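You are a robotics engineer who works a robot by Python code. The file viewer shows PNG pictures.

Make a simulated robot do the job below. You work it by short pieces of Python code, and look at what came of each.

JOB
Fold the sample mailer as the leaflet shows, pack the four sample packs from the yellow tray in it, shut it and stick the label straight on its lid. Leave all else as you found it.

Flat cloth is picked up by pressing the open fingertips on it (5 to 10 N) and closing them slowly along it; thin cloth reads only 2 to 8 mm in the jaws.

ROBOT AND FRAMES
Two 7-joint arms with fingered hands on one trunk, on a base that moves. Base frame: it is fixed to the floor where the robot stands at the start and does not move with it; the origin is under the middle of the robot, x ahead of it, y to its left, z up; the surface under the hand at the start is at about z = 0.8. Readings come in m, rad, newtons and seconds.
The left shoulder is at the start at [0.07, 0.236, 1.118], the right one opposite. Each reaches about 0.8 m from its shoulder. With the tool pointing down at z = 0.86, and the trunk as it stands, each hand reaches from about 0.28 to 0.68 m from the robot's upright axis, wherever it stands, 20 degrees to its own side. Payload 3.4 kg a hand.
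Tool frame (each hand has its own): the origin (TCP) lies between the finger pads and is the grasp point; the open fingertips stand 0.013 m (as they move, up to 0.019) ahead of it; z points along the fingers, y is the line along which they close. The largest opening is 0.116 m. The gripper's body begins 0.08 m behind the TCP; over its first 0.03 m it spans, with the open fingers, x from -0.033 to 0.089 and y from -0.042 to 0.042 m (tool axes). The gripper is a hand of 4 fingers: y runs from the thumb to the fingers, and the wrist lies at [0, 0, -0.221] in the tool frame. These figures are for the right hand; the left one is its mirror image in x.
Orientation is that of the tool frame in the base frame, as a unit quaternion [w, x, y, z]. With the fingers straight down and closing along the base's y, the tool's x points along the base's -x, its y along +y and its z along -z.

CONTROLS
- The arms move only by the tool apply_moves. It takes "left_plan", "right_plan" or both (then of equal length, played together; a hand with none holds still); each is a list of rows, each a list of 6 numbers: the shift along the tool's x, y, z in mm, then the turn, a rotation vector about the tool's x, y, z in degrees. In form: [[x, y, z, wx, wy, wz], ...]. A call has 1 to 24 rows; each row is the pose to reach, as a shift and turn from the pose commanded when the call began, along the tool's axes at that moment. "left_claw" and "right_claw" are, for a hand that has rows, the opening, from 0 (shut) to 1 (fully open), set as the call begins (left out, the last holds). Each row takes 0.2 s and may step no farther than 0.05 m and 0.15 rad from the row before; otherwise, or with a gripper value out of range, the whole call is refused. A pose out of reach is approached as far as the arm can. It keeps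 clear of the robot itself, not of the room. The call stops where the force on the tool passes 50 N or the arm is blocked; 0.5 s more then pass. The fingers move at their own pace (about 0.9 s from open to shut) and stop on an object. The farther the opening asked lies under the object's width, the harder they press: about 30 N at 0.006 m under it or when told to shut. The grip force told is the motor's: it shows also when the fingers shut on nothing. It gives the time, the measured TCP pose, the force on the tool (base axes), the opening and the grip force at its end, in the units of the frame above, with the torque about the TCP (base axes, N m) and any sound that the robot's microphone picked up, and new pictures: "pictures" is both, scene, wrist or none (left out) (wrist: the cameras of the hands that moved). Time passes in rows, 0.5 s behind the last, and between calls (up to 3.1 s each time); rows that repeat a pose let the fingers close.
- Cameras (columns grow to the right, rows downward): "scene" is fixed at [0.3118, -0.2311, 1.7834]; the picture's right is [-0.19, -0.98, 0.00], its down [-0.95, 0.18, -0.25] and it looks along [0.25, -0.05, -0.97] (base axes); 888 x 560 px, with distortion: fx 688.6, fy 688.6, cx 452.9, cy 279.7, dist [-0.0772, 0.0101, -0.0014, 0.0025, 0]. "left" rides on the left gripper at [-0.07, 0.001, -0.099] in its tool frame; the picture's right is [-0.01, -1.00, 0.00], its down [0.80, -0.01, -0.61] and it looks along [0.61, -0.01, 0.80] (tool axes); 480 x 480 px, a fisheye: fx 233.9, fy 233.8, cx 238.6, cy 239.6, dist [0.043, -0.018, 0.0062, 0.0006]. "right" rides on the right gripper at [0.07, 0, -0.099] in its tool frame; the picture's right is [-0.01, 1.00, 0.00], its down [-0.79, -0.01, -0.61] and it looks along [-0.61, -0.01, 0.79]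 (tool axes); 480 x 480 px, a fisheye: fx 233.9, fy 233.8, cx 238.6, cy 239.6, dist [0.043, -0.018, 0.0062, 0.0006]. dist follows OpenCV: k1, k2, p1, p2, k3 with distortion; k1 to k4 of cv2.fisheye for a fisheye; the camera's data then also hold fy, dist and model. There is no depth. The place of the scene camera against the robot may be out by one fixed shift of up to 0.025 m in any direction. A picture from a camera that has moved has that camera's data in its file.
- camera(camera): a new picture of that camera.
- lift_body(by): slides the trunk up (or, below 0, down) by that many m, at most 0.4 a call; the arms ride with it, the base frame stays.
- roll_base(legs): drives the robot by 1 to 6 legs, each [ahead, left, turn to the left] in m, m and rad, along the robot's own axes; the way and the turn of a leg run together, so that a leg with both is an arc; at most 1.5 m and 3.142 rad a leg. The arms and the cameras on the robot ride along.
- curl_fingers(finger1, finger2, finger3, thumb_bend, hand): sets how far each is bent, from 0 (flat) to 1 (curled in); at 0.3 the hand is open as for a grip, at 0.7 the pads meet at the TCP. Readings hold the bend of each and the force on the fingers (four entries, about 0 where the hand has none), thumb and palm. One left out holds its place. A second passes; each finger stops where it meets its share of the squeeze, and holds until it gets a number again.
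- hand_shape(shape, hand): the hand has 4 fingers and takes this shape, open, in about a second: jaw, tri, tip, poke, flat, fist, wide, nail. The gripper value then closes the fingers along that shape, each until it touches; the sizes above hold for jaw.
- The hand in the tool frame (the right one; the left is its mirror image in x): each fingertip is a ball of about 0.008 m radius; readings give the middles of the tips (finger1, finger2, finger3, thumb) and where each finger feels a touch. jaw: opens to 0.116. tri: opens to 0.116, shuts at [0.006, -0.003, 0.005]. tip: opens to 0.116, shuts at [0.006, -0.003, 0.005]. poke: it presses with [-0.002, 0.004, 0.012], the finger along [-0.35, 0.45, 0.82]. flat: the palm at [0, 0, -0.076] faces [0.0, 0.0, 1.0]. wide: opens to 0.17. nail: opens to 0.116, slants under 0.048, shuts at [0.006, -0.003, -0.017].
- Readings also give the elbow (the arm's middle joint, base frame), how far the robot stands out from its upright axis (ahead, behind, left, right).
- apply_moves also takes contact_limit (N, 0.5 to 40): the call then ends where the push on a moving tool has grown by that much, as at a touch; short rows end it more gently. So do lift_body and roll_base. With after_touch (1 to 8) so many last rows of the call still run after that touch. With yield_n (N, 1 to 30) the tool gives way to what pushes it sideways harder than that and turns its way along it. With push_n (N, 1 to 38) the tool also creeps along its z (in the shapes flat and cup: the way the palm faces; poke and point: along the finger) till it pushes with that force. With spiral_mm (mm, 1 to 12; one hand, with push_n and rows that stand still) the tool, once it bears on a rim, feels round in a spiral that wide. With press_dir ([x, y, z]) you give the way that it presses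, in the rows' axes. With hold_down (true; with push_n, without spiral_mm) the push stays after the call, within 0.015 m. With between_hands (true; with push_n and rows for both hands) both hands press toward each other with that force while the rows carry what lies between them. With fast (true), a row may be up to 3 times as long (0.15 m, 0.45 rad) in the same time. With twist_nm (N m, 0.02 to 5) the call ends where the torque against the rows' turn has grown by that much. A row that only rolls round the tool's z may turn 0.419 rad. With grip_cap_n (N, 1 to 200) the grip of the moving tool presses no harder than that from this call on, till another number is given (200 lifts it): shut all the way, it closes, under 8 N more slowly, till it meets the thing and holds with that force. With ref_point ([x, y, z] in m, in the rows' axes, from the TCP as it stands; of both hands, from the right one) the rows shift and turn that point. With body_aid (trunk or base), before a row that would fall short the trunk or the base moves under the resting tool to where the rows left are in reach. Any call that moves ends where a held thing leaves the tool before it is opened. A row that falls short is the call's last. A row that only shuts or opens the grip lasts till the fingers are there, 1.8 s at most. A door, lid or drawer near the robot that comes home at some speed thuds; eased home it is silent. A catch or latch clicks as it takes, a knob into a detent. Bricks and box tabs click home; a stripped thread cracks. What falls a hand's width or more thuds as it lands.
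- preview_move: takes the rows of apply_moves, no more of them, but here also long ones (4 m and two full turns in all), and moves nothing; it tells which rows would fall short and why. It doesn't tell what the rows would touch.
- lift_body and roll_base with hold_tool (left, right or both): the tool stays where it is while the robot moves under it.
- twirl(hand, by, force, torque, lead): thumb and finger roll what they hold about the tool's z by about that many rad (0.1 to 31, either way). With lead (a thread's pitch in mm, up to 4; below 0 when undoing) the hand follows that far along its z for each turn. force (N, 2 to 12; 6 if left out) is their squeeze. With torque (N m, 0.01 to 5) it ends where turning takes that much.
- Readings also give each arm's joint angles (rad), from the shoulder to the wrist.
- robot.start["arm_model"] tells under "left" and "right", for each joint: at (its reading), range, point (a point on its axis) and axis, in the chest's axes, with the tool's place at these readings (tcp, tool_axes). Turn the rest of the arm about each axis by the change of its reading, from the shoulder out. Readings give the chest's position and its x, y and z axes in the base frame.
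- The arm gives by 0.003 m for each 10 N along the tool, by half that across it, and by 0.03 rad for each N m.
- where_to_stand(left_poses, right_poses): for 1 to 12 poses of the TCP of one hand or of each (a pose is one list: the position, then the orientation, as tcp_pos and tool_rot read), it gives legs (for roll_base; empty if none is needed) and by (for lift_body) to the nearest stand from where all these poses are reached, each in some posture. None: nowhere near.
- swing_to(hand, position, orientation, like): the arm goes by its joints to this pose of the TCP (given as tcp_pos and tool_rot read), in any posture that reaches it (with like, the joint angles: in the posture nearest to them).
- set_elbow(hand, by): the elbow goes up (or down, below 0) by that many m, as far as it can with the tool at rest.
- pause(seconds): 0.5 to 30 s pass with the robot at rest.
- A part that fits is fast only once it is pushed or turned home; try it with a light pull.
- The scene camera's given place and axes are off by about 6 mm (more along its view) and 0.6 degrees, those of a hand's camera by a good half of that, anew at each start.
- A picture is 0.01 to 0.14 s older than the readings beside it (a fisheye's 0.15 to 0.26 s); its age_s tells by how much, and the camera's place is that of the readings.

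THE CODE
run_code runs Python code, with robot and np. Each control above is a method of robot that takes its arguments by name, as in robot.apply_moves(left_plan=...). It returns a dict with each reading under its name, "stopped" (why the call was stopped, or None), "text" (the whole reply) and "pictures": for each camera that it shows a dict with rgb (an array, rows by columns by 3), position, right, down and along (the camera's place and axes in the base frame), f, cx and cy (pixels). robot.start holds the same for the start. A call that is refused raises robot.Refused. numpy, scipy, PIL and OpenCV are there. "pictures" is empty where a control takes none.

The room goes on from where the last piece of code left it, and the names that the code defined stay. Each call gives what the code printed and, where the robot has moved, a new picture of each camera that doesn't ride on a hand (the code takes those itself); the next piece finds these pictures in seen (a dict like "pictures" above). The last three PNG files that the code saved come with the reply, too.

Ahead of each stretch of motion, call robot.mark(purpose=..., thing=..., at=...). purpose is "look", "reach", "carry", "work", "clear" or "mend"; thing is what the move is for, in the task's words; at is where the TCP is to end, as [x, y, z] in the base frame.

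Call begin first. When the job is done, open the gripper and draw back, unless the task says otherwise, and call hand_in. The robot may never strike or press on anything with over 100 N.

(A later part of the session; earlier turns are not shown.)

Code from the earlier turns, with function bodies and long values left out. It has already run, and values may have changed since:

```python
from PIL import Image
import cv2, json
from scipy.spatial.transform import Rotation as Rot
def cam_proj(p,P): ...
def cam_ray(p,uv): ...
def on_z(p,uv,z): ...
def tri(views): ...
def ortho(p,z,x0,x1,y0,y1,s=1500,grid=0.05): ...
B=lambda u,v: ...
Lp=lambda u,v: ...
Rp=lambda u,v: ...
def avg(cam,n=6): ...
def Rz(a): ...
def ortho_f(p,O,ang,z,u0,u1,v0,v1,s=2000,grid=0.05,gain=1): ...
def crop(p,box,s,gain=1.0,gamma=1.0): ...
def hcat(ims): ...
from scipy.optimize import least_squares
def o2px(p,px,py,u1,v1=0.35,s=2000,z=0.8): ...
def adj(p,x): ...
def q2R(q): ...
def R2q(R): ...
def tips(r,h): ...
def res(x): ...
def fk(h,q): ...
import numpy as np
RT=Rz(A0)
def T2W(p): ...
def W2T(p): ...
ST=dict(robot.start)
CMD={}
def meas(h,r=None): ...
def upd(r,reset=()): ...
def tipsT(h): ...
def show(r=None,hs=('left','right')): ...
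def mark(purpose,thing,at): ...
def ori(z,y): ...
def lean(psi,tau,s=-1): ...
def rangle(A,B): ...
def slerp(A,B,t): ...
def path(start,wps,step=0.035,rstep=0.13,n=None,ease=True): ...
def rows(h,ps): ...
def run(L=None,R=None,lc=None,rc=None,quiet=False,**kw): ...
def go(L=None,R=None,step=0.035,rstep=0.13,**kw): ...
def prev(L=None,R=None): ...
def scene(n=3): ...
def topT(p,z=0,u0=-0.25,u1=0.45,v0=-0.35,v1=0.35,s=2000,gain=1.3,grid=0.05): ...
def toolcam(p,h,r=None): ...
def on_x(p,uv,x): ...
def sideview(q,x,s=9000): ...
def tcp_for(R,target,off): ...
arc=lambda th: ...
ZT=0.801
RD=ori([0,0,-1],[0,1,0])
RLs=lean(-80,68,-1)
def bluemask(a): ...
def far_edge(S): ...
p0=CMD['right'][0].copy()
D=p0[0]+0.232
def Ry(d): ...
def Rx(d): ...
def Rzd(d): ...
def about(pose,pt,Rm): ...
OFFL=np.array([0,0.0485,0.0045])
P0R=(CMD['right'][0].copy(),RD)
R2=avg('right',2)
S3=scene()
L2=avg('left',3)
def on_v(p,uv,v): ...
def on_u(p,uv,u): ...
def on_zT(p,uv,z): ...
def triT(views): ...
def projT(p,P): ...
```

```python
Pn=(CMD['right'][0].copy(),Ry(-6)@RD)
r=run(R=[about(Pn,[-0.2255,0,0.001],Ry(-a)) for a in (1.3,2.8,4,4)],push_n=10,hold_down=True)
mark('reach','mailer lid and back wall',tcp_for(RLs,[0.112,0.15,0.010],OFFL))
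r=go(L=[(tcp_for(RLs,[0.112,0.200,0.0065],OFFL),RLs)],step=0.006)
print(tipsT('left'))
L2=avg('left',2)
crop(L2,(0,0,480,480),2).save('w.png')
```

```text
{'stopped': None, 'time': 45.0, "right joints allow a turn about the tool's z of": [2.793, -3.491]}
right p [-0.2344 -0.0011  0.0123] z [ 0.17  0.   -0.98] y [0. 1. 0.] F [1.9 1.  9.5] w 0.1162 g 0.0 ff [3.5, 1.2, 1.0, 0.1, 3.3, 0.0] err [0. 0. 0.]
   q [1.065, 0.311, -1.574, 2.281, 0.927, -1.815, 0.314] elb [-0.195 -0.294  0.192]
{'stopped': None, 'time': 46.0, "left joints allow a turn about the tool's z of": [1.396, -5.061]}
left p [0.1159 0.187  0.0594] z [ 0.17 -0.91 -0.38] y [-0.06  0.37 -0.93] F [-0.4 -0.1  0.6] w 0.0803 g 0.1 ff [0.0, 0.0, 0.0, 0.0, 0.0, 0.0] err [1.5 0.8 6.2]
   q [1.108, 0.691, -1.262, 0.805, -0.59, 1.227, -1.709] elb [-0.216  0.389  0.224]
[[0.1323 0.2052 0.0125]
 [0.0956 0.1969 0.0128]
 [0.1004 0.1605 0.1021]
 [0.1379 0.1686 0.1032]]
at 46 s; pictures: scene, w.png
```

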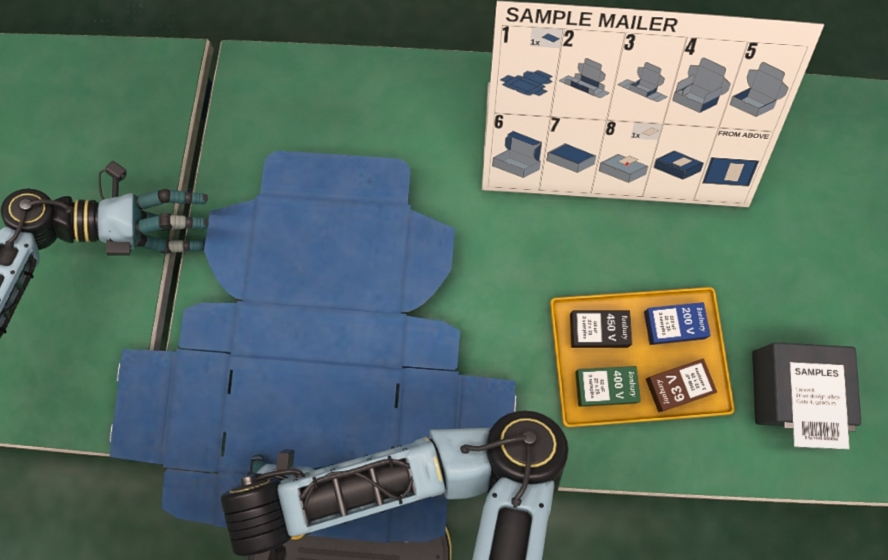

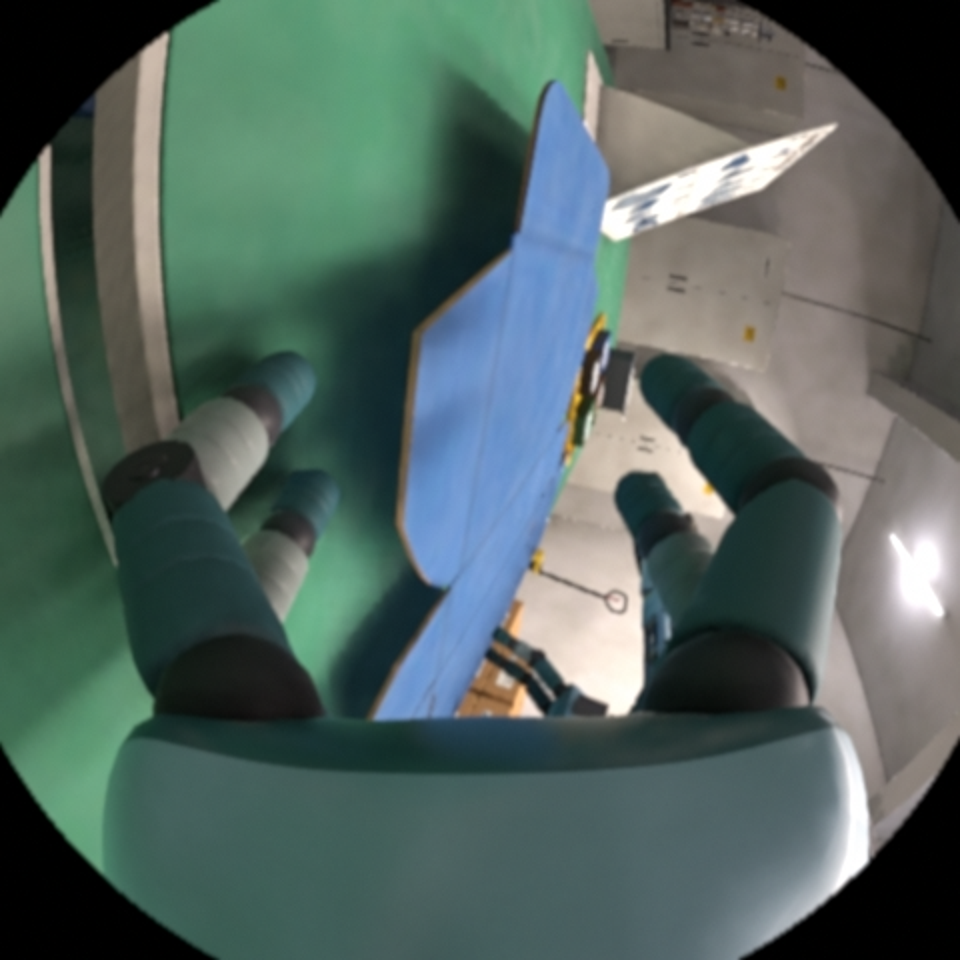

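```python
OFF2=np.array([0.019,0.0485,0.0045])
RLa=lean(-84,76,-1)
mark('reach','mailer lid and back wall',tcp_for(RLa,[0.097,0.134,0.012],OFF2))
r=go(L=[(tcp_for(slerp(RLs,RLa,.4),[0.096,0.17,0.007],OFF2),slerp(RLs,RLa,.4)),(tcp_for(RLa,[0.097,0.134,0.011],OFF2),RLa)],step=0.02)
print(tipsT('left'))
RHb=Ry(-20)@RD
OFFR=np.array([0.019,0,0.005])
pb=tcp_for(RHb,[-0.150,0,0.0105],OFFR)
mark('reach','mailer base (hold down)',pb)
r=go(R=[([-0.228,0,0.032],Ry(-10)@RD),(pb+[-0.015,0,0.028],Ry(-18)@RD),(pb+[0,0,0.012],RHb)],step=0.025)
print(tipsT('right'))
r=run(R=[(pb+[0,0,d],RHb) for d in np.arange(0.009,-0.007,-0.003)],contact_limit=4)
r=run(R=[(CMD['right'][0],RHb)]*3,push_n=8,hold_down=True)
print(tipsT('right'),ST.get('right_touch'))
L2=avg('left',2);R2=avg('right',2)
hcat([crop(L2,(0,0,480,480),2),crop(R2,(0,0,480,480),2)]).save('w.png')
S3=scene();topT(S3,0.002,-0.4,0.3,s=1800).save('a.png')
```

```text
{'stopped': None, 'time': 47.5, "left joints allow a turn about the tool's z of": [1.222, -5.061]}
left p [0.1187 0.1277 0.0654] z [ 0.1  -0.96 -0.24] y [-0.02  0.24 -0.97] F [-0.5  0.3  0.9] w 0.0803 g 0.0 ff [0.0, 0.1, 0.0, 0.1, 0.1, 0.0] err [ 2.  -1.   6.3]
   q [1.089, 0.51, -1.206, 0.641, -0.532, 1.304, -1.792] elb [-0.197  0.343  0.207]
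[[0.137  0.1378 0.0168]
 [0.0998 0.1323 0.0174]
 [0.1006 0.1087 0.111 ]
 [0.1387 0.1141 0.1119]]
{'stopped': None, 'time': 49.3, "right joints allow a turn about the tool's z of": [3.142, -3.491]}
right p [-0.1318  0.0017  0.0309] z [ 0.34 -0.01 -0.94] y [-0.    1.   -0.01] F [-0.   0.1 -0.7] w 0.1158 g 0.0 ff [0.0, 0.0, 0.0, 0.0, 0.1, 0.0] err [ 2.1  1.7 -2.8]
   q [1.278, 0.342, -1.609, 2.124, 0.92, -1.674, 0.18] elb [-0.175 -0.301  0.239]
[[-0.1483  0.0668  0.019 ]
 [-0.1127  0.0672  0.0316]
 [-0.1123 -0.0643  0.0328]
 [-0.1479 -0.0649  0.0203]]
{'stopped': "stopped in row 6 (right hand): the force on the tool changed by as much as was asked; the commanded pose now lies on the row's line, as far along as the tool got", 'time': 51.0, "right joints allow a turn about the tool's z of": [3.316, -3.491], 'stopped in row 6 (right hand)': "the force on the tool changed by as much as was asked; the commanded pose now lies on the row's line, as far along as the tool got"}
right p [-0.1326  0.0009  0.0205] z [ 0.34 -0.   -0.94] y [-0.  1. -0.] F [0.2 0.3 1.4] w 0.1158 g 0.1 ff [0.9, 0.0, 0.0, 0.1, 0.6, 0.0] err [0. 0. 0.]
   q [1.26, 0.347, -1.628, 2.115, 0.894, -1.655, 0.18] elb [-0.178 -0.305  0.239]
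{'stopped': None, 'time': 51.8, "right joints allow a turn about the tool's z of": [3.316, -3.491]}
right p [-0.1318  0.001   0.0202] z [ 0.34 -0.   -0.94] y [-0.  1. -0.] F [ 1.5 -0.9  5.1] w 0.1159 g 0.2 ff [3.3, 0.1, 0.0, 0.1, 2.3, 0.0] err [0. 0. 0.]
   q [1.258, 0.349, -1.63, 2.117, 0.89, -1.649, 0.176] elb [-0.175 -0.3    0.232]
[[-0.148   0.0683  0.0095]
 [-0.1128  0.0666  0.0212]
 [-0.1123 -0.0649  0.0219]
 [-0.1482 -0.0652  0.0088]] [[0.0219, 0.0702, 0.0096], None, None, [0.0227, -0.0674, 0.0109]]
at 52 s; pictures: scene, w.png, a.png
```

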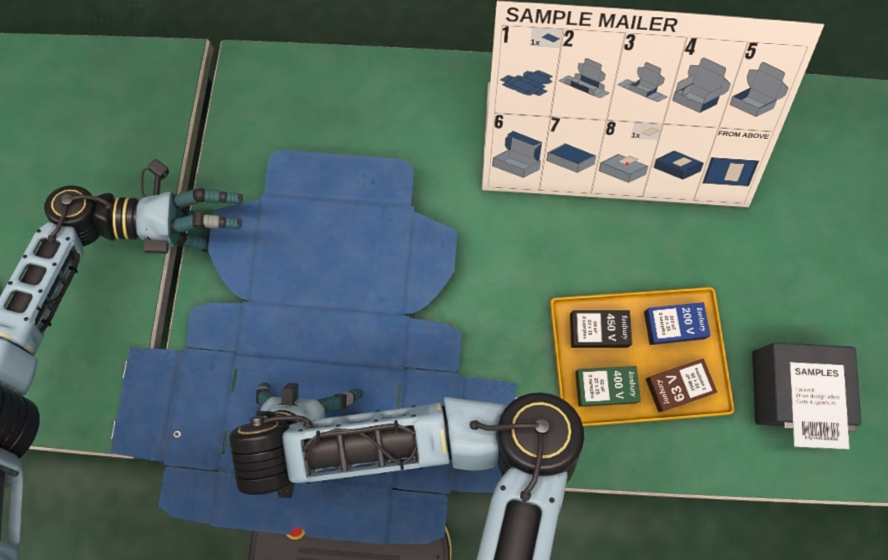

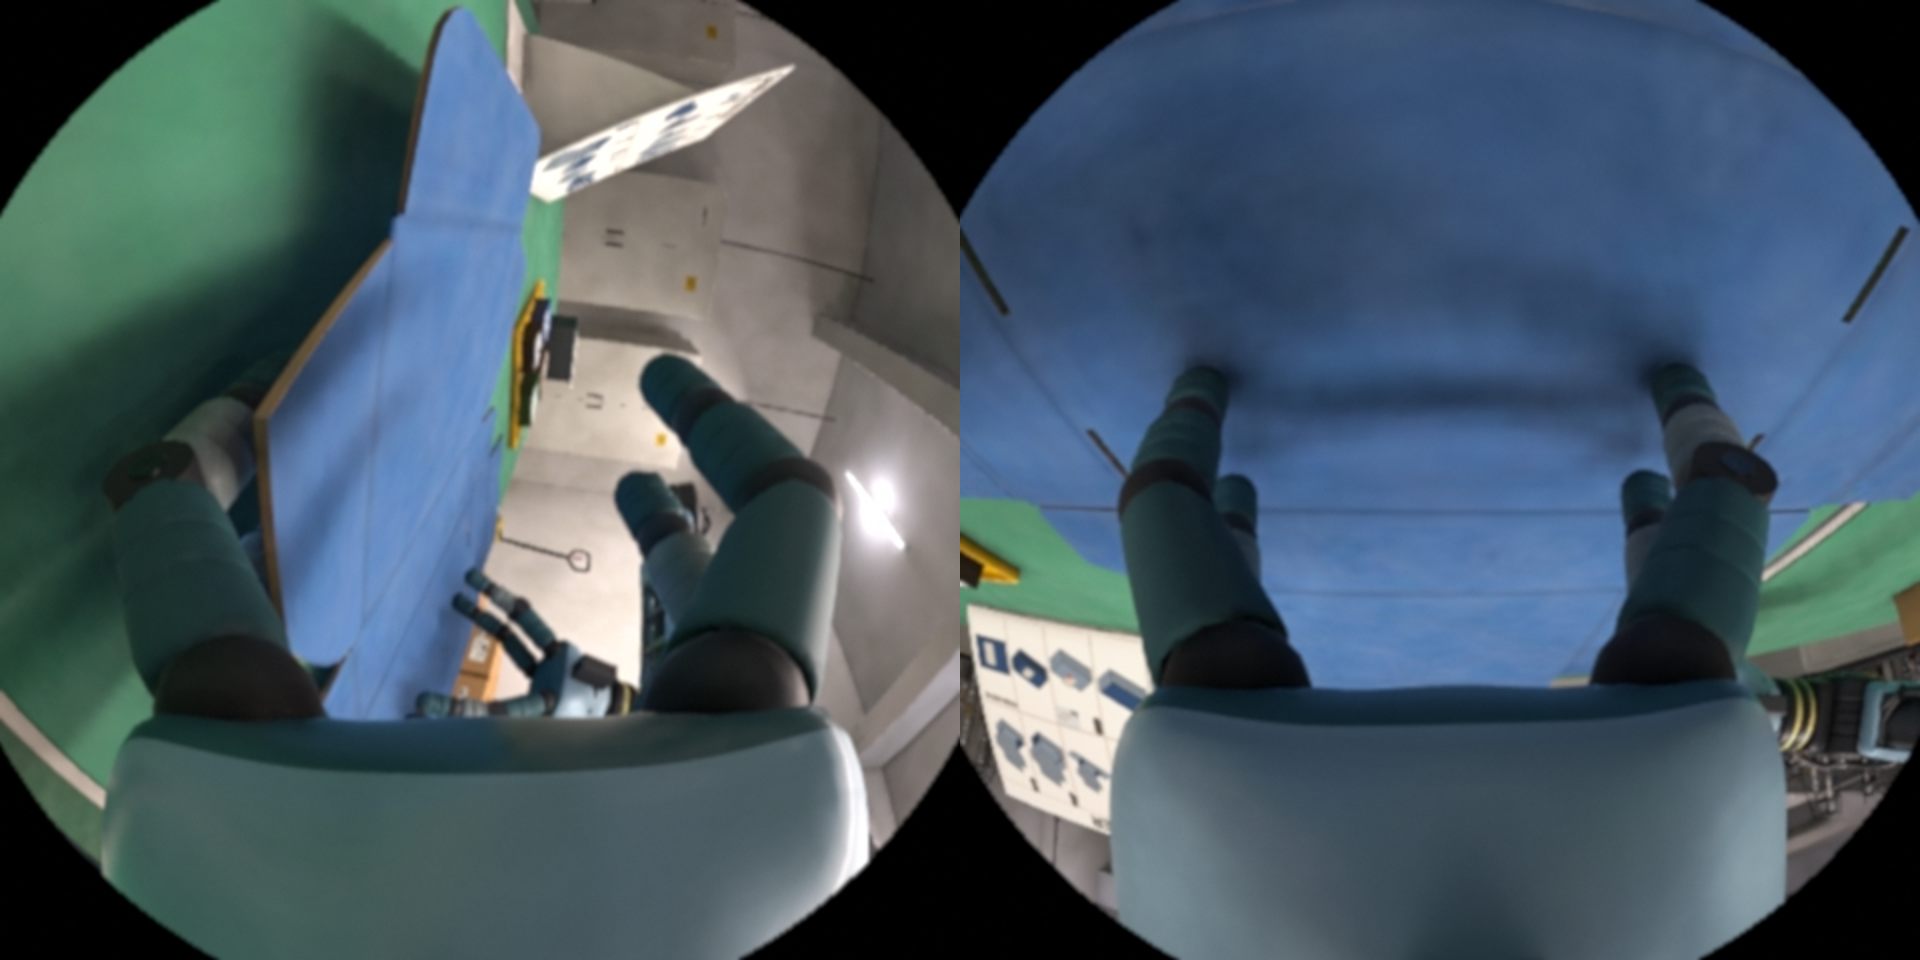

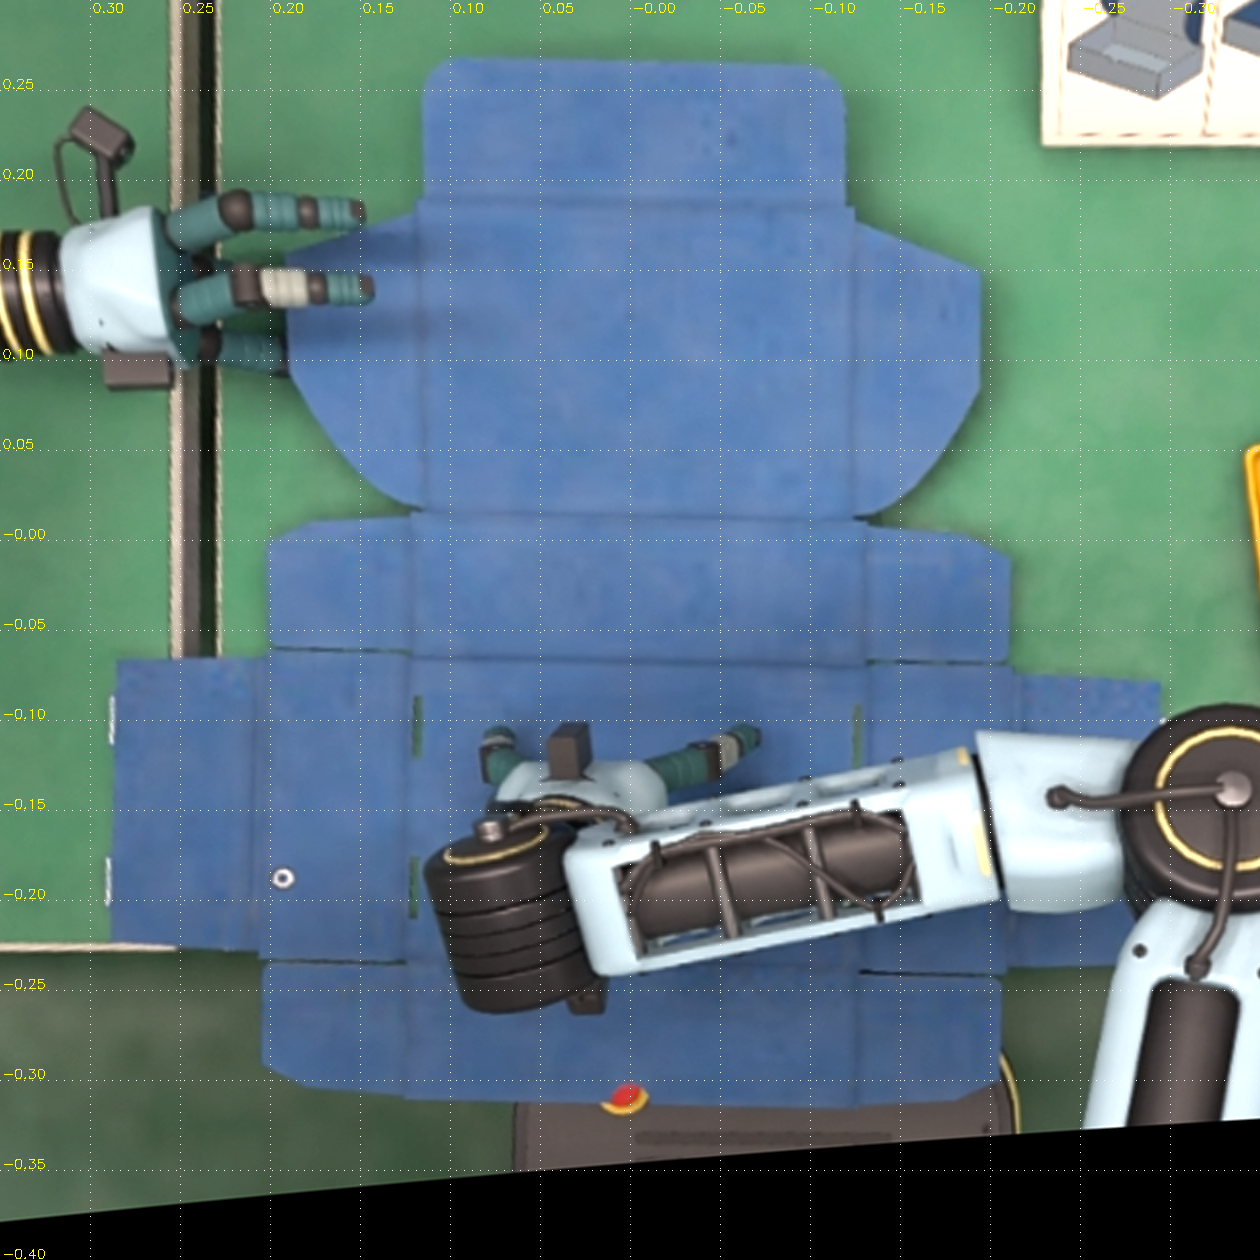

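```python
def lidpose(th,rad=0.163,v=0.130,uc=-0.066):
    t=np.radians(th); e=np.array([np.cos(t),0,np.sin(t)]); n=np.array([np.sin(t),0,-np.cos(t)])
    ball=np.array([uc,v,0.001])+rad*e+0.009*n
    tau=76+min(max(th-8,0)/20,1)*10
    R=Ry(-0.62*max(th-8,0))@lean(-84,tau,-1)
    return (tcp_for(R,ball,OFF2)-[0,0,0.004],R)
prev(L=[lidpose(t) for t in(15,30,45,60,75,90,105,115)])
mark('work','mailer back wall',lidpose(60)[0])
r=run(L=[lidpose(t) for t in(11,15,20,26,33,40,47,54,60)])
print(ST.get('left_touch')); show(None,('right',))
L2=avg('left',2);R2=avg('right',2)
hcat([crop(L2,(0,0,480,480),2),crop(R2,(0,0,480,480),2)]).save('w.png')
```

```text
every row is in reach
left fingertips at the last pose, as now bent (base frame): [[0.485, 0.077, 0.989], [0.47, 0.076, 0.954], [0.382, 0.093, 0.993], [0.397, 0.094, 1.028]]
{'stopped': None, 'time': 54.2, "left joints allow a turn about the tool's z of": [1.222, -5.76]}
left p [0.0138 0.1354 0.1906] z [ 0.13 -0.99 -0.  ] y [ 0.53  0.07 -0.84] F [ 0.6  0.4 -1.5] w 0.08 g 0.0 ff [0.1, 2.2, 0.0, 0.0, 0.0, 0.0] err [0.6 2.3 5.7]
   q [0.752, 1.026, -0.876, 1.6, -0.372, 0.998, -2.178] elb [-0.303  0.46   0.212]
[None, [0.0223, 0.0415, 0.0051], None, None]
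right p [-0.1325  0.001   0.0185] z [ 0.34  0.   -0.94] y [-0.  1.  0.] F [-1.6 -1.   9.3] w 0.1155 g 0.1 ff [5.2, 0.0, 0.0, 0.0, 4.1, 0.0] err [-0.7 -0.1 -1.7]
   q [1.257, 0.351, -1.63, 2.117, 0.887, -1.646, 0.176] elb [-0.175 -0.306  0.238]
at 54 s; pictures: scene, w.png
```

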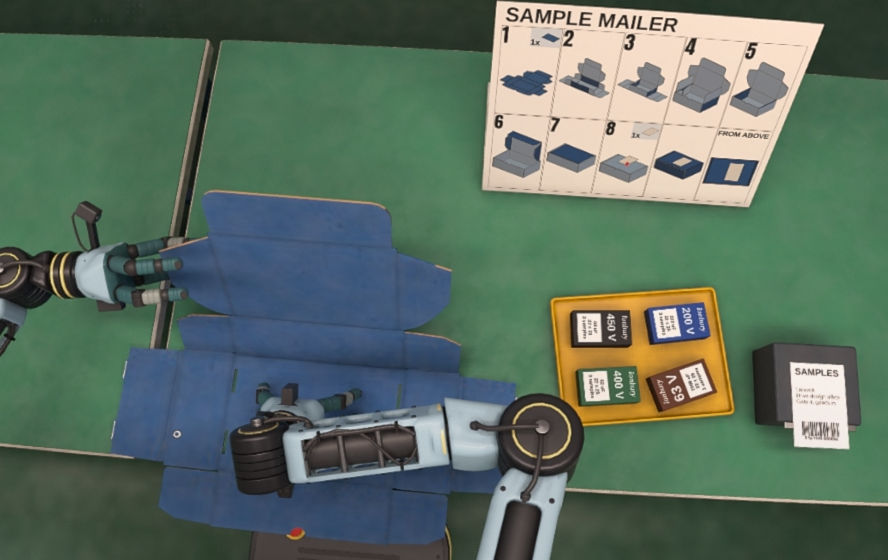

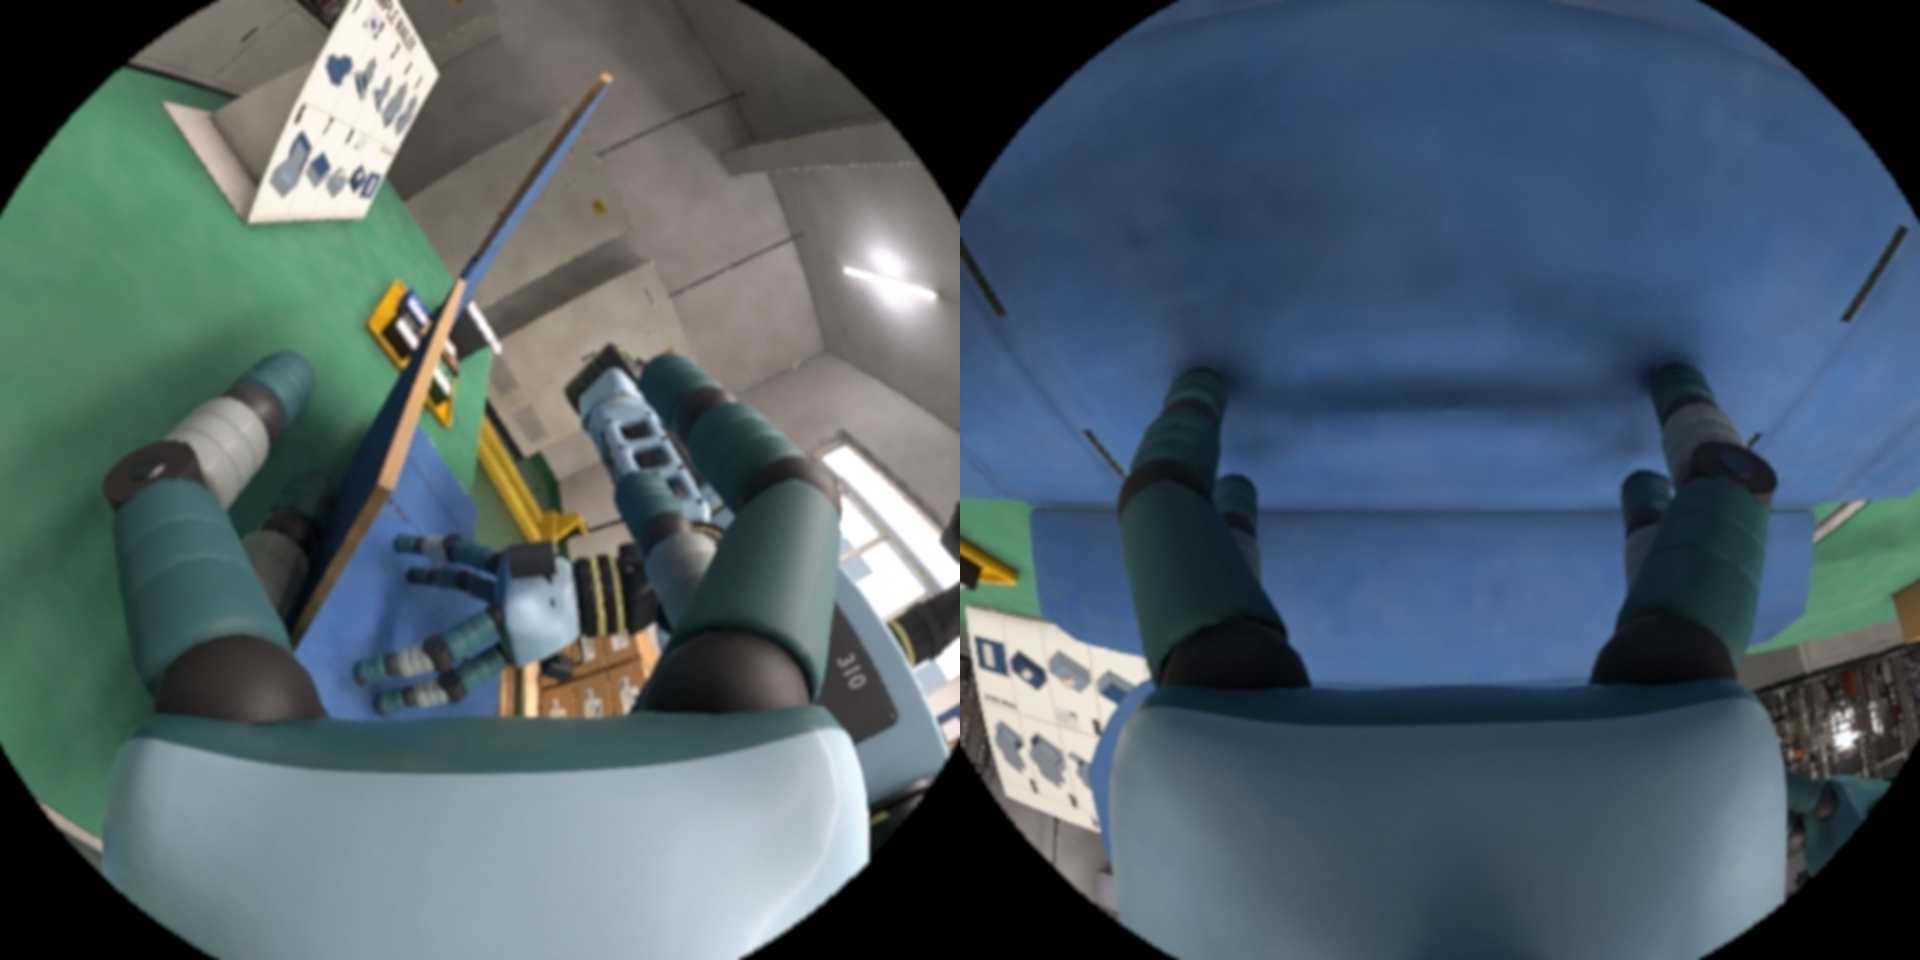

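```python
def H4(R=np.eye(3),t=(0,0,0)): M=np.eye(4); M[:3,:3]=R; M[:3,3]=t; return M
BX=dict(u=-0.150,v=0.0,a=-1.2,front=0,back=62,lid=5,tuck=0,dL=5,dR=0,efL=0,efR=0,ebL=0,ebR=0,sL=0,sR=0,s1L=0,s1R=0,s2L=0,s2R=0)
def model(B):
    M0=H4(Rzd(B['a']),(B['u'],B['v'],0.001)); out={}
    def child(M,pt,head,angle): return M@H4(Rzd(head),(pt[0],pt[1],0))@H4(Ry(-angle))
    def add(n,M,poly): out[n]=(np.c_[np.array(poly),np.zeros(len(poly)),np.ones(len(poly))]@M.T)[:,:3]
    rect=lambda l,w:[(0,w),(l,w),(l,-w),(0,-w)]
    add('base',M0,[(.0835,.128),(.0835,-.128),(-.0835,-.128),(-.0835,.128)])
    Mf=child(M0,(-.0835,0),180,B['front']); add('front',Mf,rect(.078,.1245))
    Mb=child(M0,(.0835,0),0,B['back']); add('back',Mb,rect(.079,.1245))
    Ml=child(Mb,(.079,0),0,B['lid']); add('lid',Ml,rect(.164,.1175))
    add('tuck',child(Ml,(.164,0),0,B['tuck']),[(0,.112),(.055,.112),(.066,.107),(.071,.096),(.071,-.096),(.066,-.107),(.055,-.112),(0,-.112)])
    for s,k in((1,'L'),(-1,'R')):
        add('d'+k,child(Ml,(0,s*.1175),90*s,B['d'+k]),[(x,-s*y) for x,y in[(0,.003),(.014,.007),(.04,.028),(.068,.072),(.068,.134),(0,.157)]])
        ear=[(0,.0025),(.0795,.0025),(.0795,.061),(.058,.072),(0,.076)]
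        add('eb'+k,child(Mb,(0,s*.1245),90*s,B['eb'+k]),[(x,-s*y) for x,y in ear])
        add('ef'+k,child(Mf,(0,-s*.1245),-90*s,B['ef'+k]),[(x,s*y) for x,y in ear])
        Ms=child(M0,(0,s*.128),90*s,B['s'+k]); add('s'+k,Ms,rect(.079,.0845))
        M1=child(Ms,(.079,0),0,B['s1'+k]); add('s1'+k,M1,rect(.0075,.08))
        add('s2'+k,child(M1,(.0075,0),0,B['s2'+k]),rect(.0755,.079))
    return out
def overlay(p,B,s=2,box=None,names=None,gamma=0.8):
    box=box or (0,0,p['rgb'].shape[1],p['rgb'].shape[0])
    im=np.array(crop(p,box,s,gamma=gamma))
    for n,poly in model(B).items():
        if names and n not in names: continue
        pts=np.vstack([np.linspace(poly[i],poly[(i+1)%len(poly)],14) for i in range(len(poly))])
        uv=(projT(p,pts)+0.5-box[:2])*s-0.5
        cv2.polylines(im,[np.round(uv*8).astype(np.int32)],True,(255,255,0),1,cv2.LINE_AA,3)
    return Image.fromarray(im)
def fitB(B,keys,obs):
    def f(x):
        b=dict(B); b.update(zip(keys,x)); m=model(b)
        return np.concatenate([projT(p,m[n][i])[0]-uv for p,n,i,uv in obs])
    s=least_squares(f,[B[k] for k in keys],x_scale=[0.001 if k in('u','v') else 1 for k in keys]); B.update(zip(keys,s.x))
    print({k:round(B[k],4) for k in keys},s.fun.round(1))
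S3=scene()
overlay(S3,BX,3,(90,150,540,560)).save('a.png'); overlay(L2,BX).save('b.png')
```

```text
at 54 s; pictures: a.png, b.png
```

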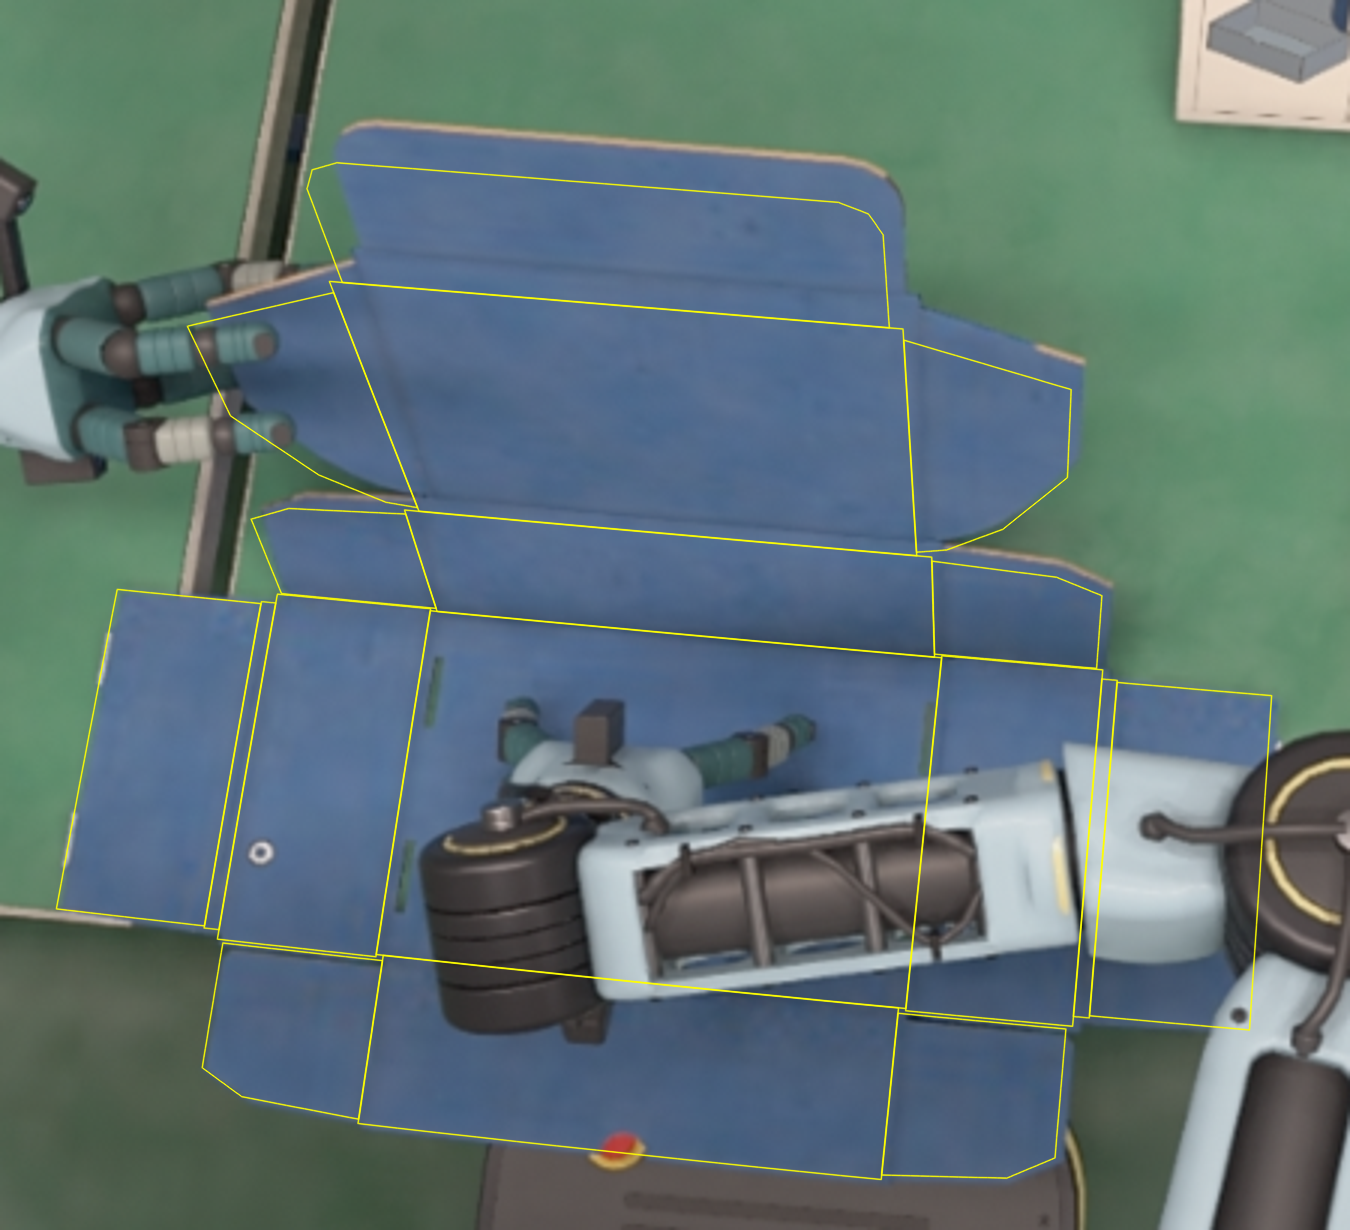

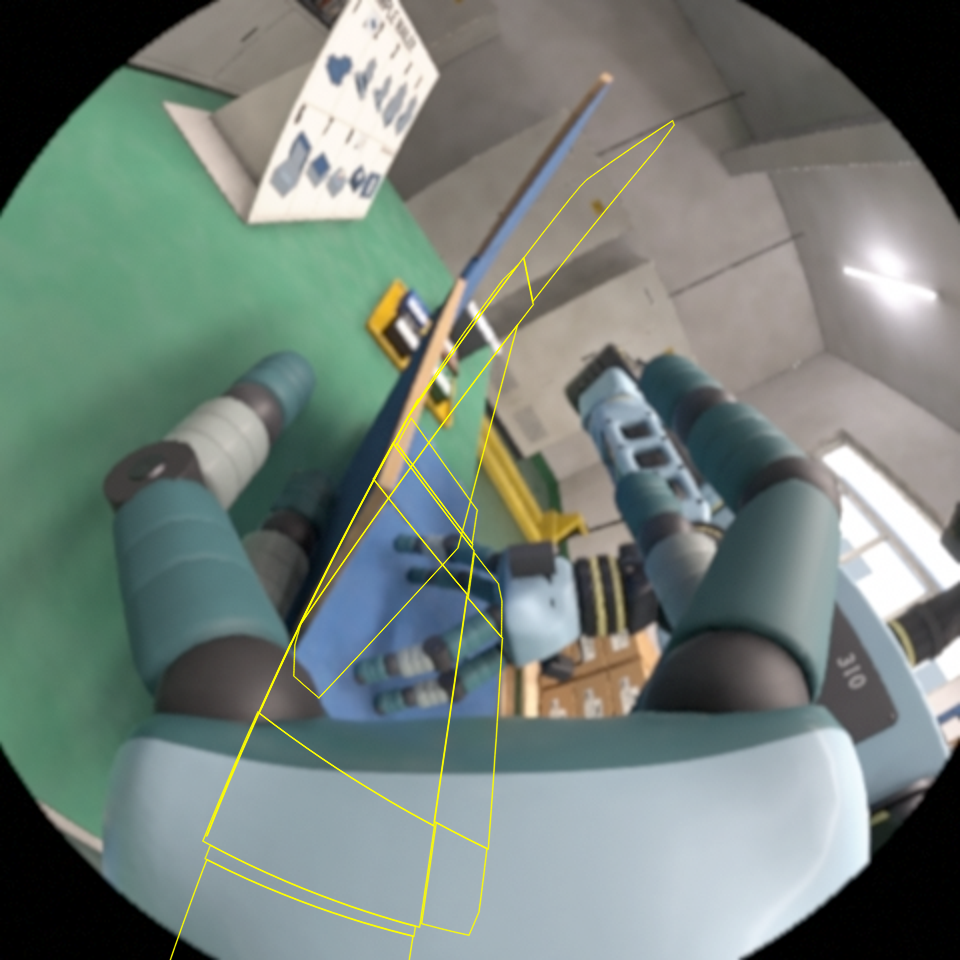

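```python
mark('work','mailer back wall',lidpose(103)[0])
r=run(L=[lidpose(t) for t in(65,72,80,88,95,100,103)])
print(ST.get('left_touch')); show(None,('right',))
S3=scene(); L2=avg('left',2)
BX.update(back=99,lid=6,v=-0.002)
overlay(S3,BX,3,(90,150,540,560)).save('a.png'); overlay(L2,BX).save('b.png')
```

```text
{'stopped': None, 'time': 56.3, "left joints allow a turn about the tool's z of": [0.873, -5.934]}
left p [-0.1254  0.1345  0.2034] z [ 0.11 -0.99  0.05] y [ 0.85  0.07 -0.52] F [1.5 1.3 0.3] w 0.0801 g 0.1 ff [0.0, 1.9, 0.0, 0.0, 0.0, 0.1] err [0.5 1.4 4.3]
   q [0.093, 1.494, -0.49, 2.161, 0.037, 0.853, -3.032] elb [-0.396  0.509  0.287]
[None, [0.0239, 0.0435, -0.0458], None, None]
right p [-0.1326  0.0008  0.0186] z [ 0.34  0.   -0.94] y [-0.  1.  0.] F [-0.9 -0.1  7.4] w 0.1145 g 0.2 ff [3.9, 0.0, 0.0, 0.0, 3.5, 0.0] err [-0.8 -0.2 -1.6]
   q [1.257, 0.351, -1.628, 2.114, 0.888, -1.646, 0.173] elb [-0.175 -0.306  0.238]
at 56 s; pictures: scene, a.png, b.png
```

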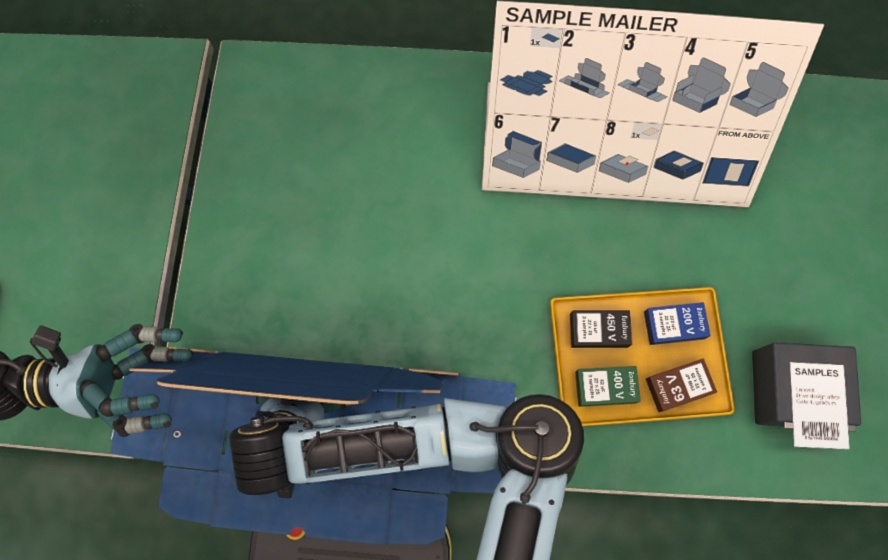

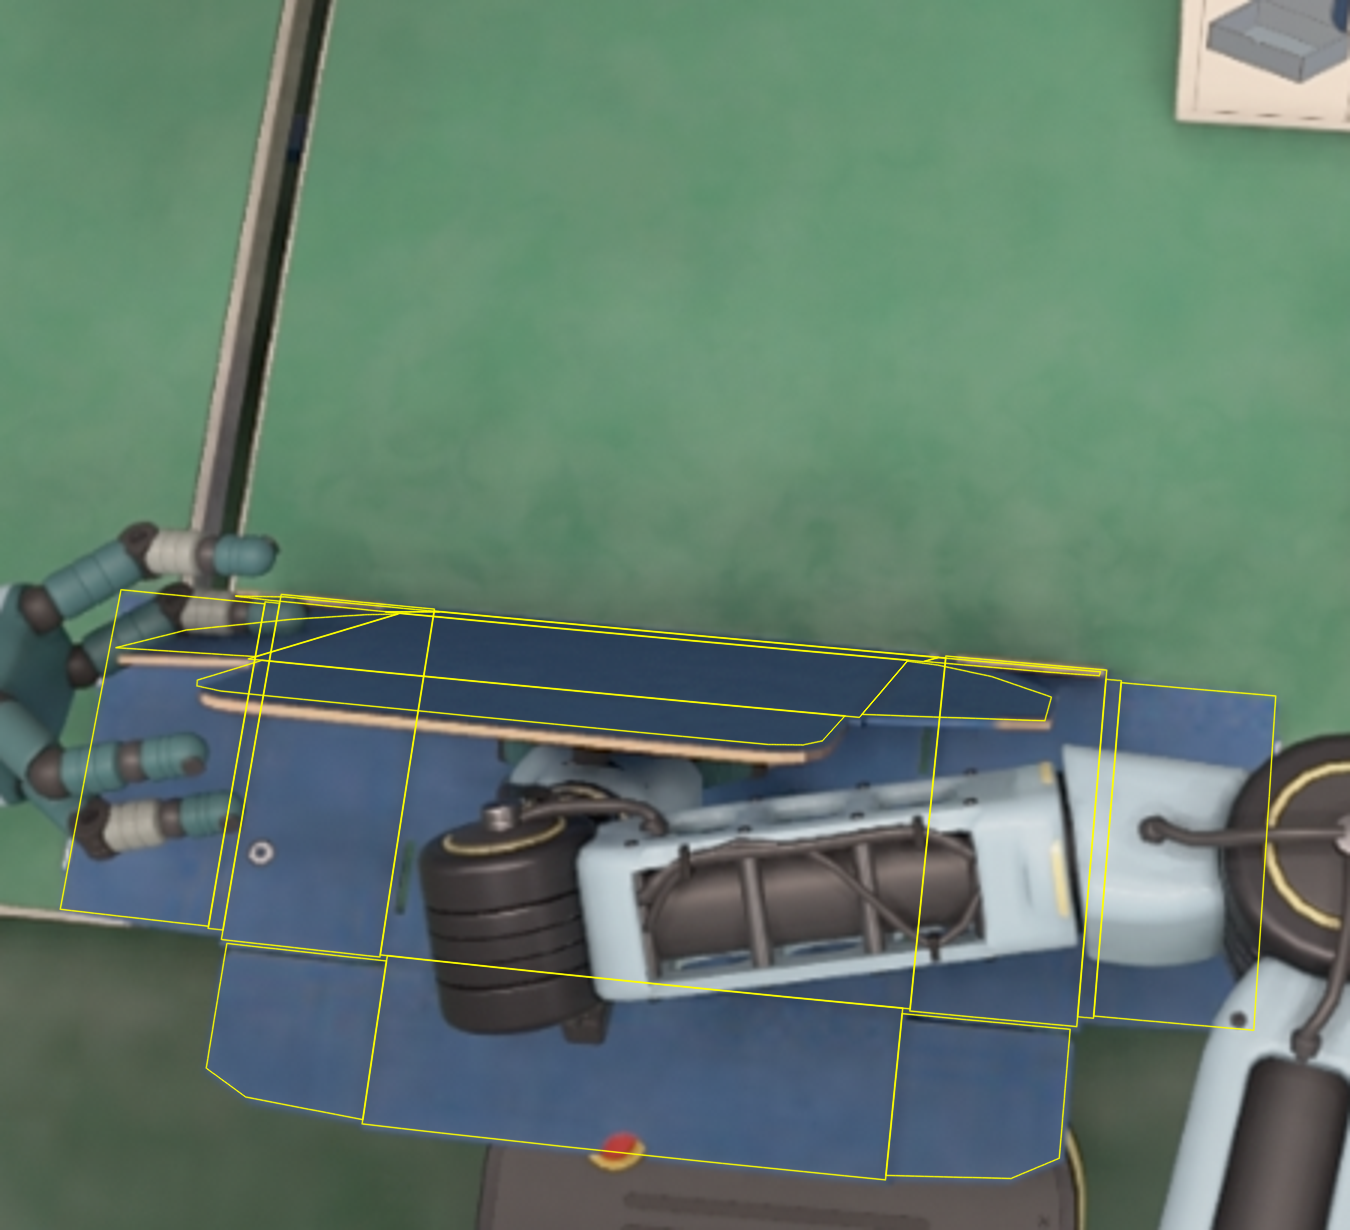

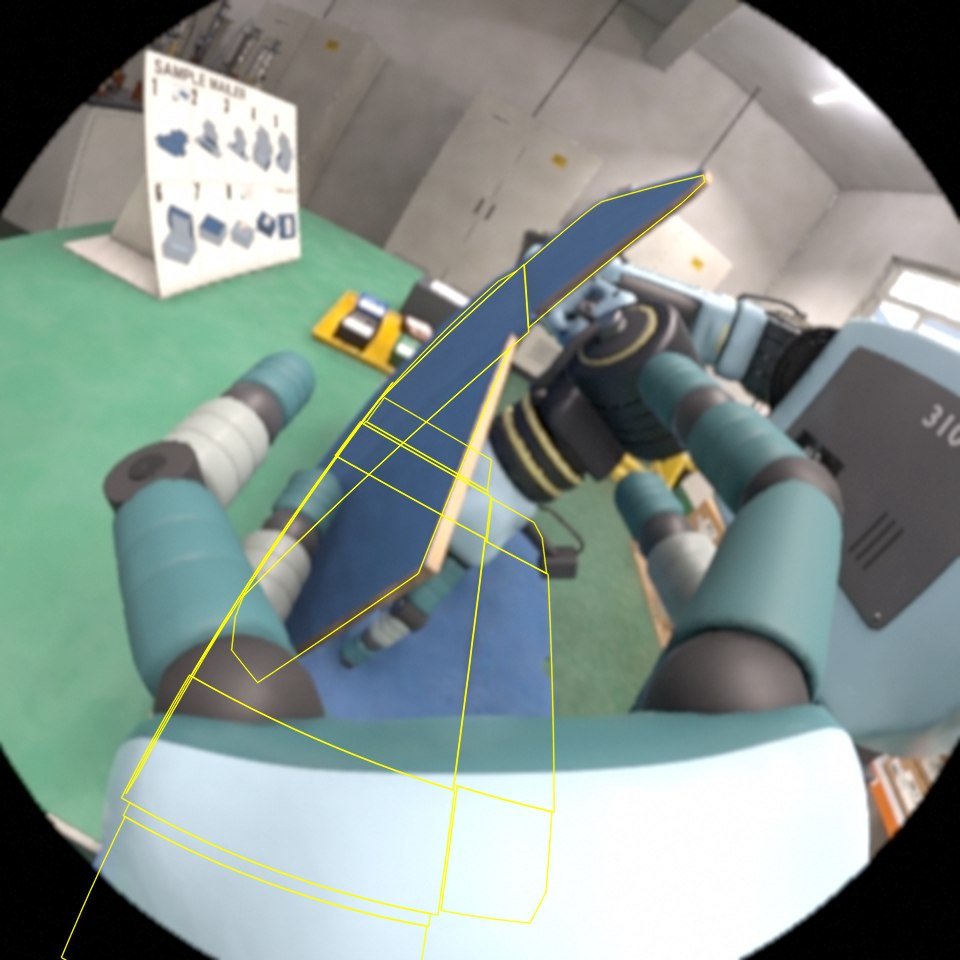

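```python
r=run(L=[lidpose(t) for t in(99,92,85,79,76)])
print(ST.get('left_touch'))
S3=scene(); L2=avg('left',2)
BX.update(back=80,lid=1,v=-0.002)
overlay(S3,BX,3,(90,150,540,560)).save('a.png'); overlay(L2,BX).save('b.png')
```

```text
{'stopped': None, 'time': 57.9, "left joints allow a turn about the tool's z of": [1.222, -5.76]}
left p [-0.0376  0.1343  0.2049] z [ 0.12 -0.99  0.02] y [ 0.67  0.07 -0.74] F [ 0.1 -0.2  0.3] w 0.0804 g 0.1 ff [0.1, 1.0, 0.1, 0.1, 0.0, 0.0] err [-1.   1.2  3.2]
   q [0.494, 1.14, -0.644, 1.841, -0.372, 0.935, -2.321] elb [-0.347  0.479  0.215]
[None, [0.0229, 0.0457, -0.0444], None, None]
at 58 s; pictures: scene, a.png, b.png
```

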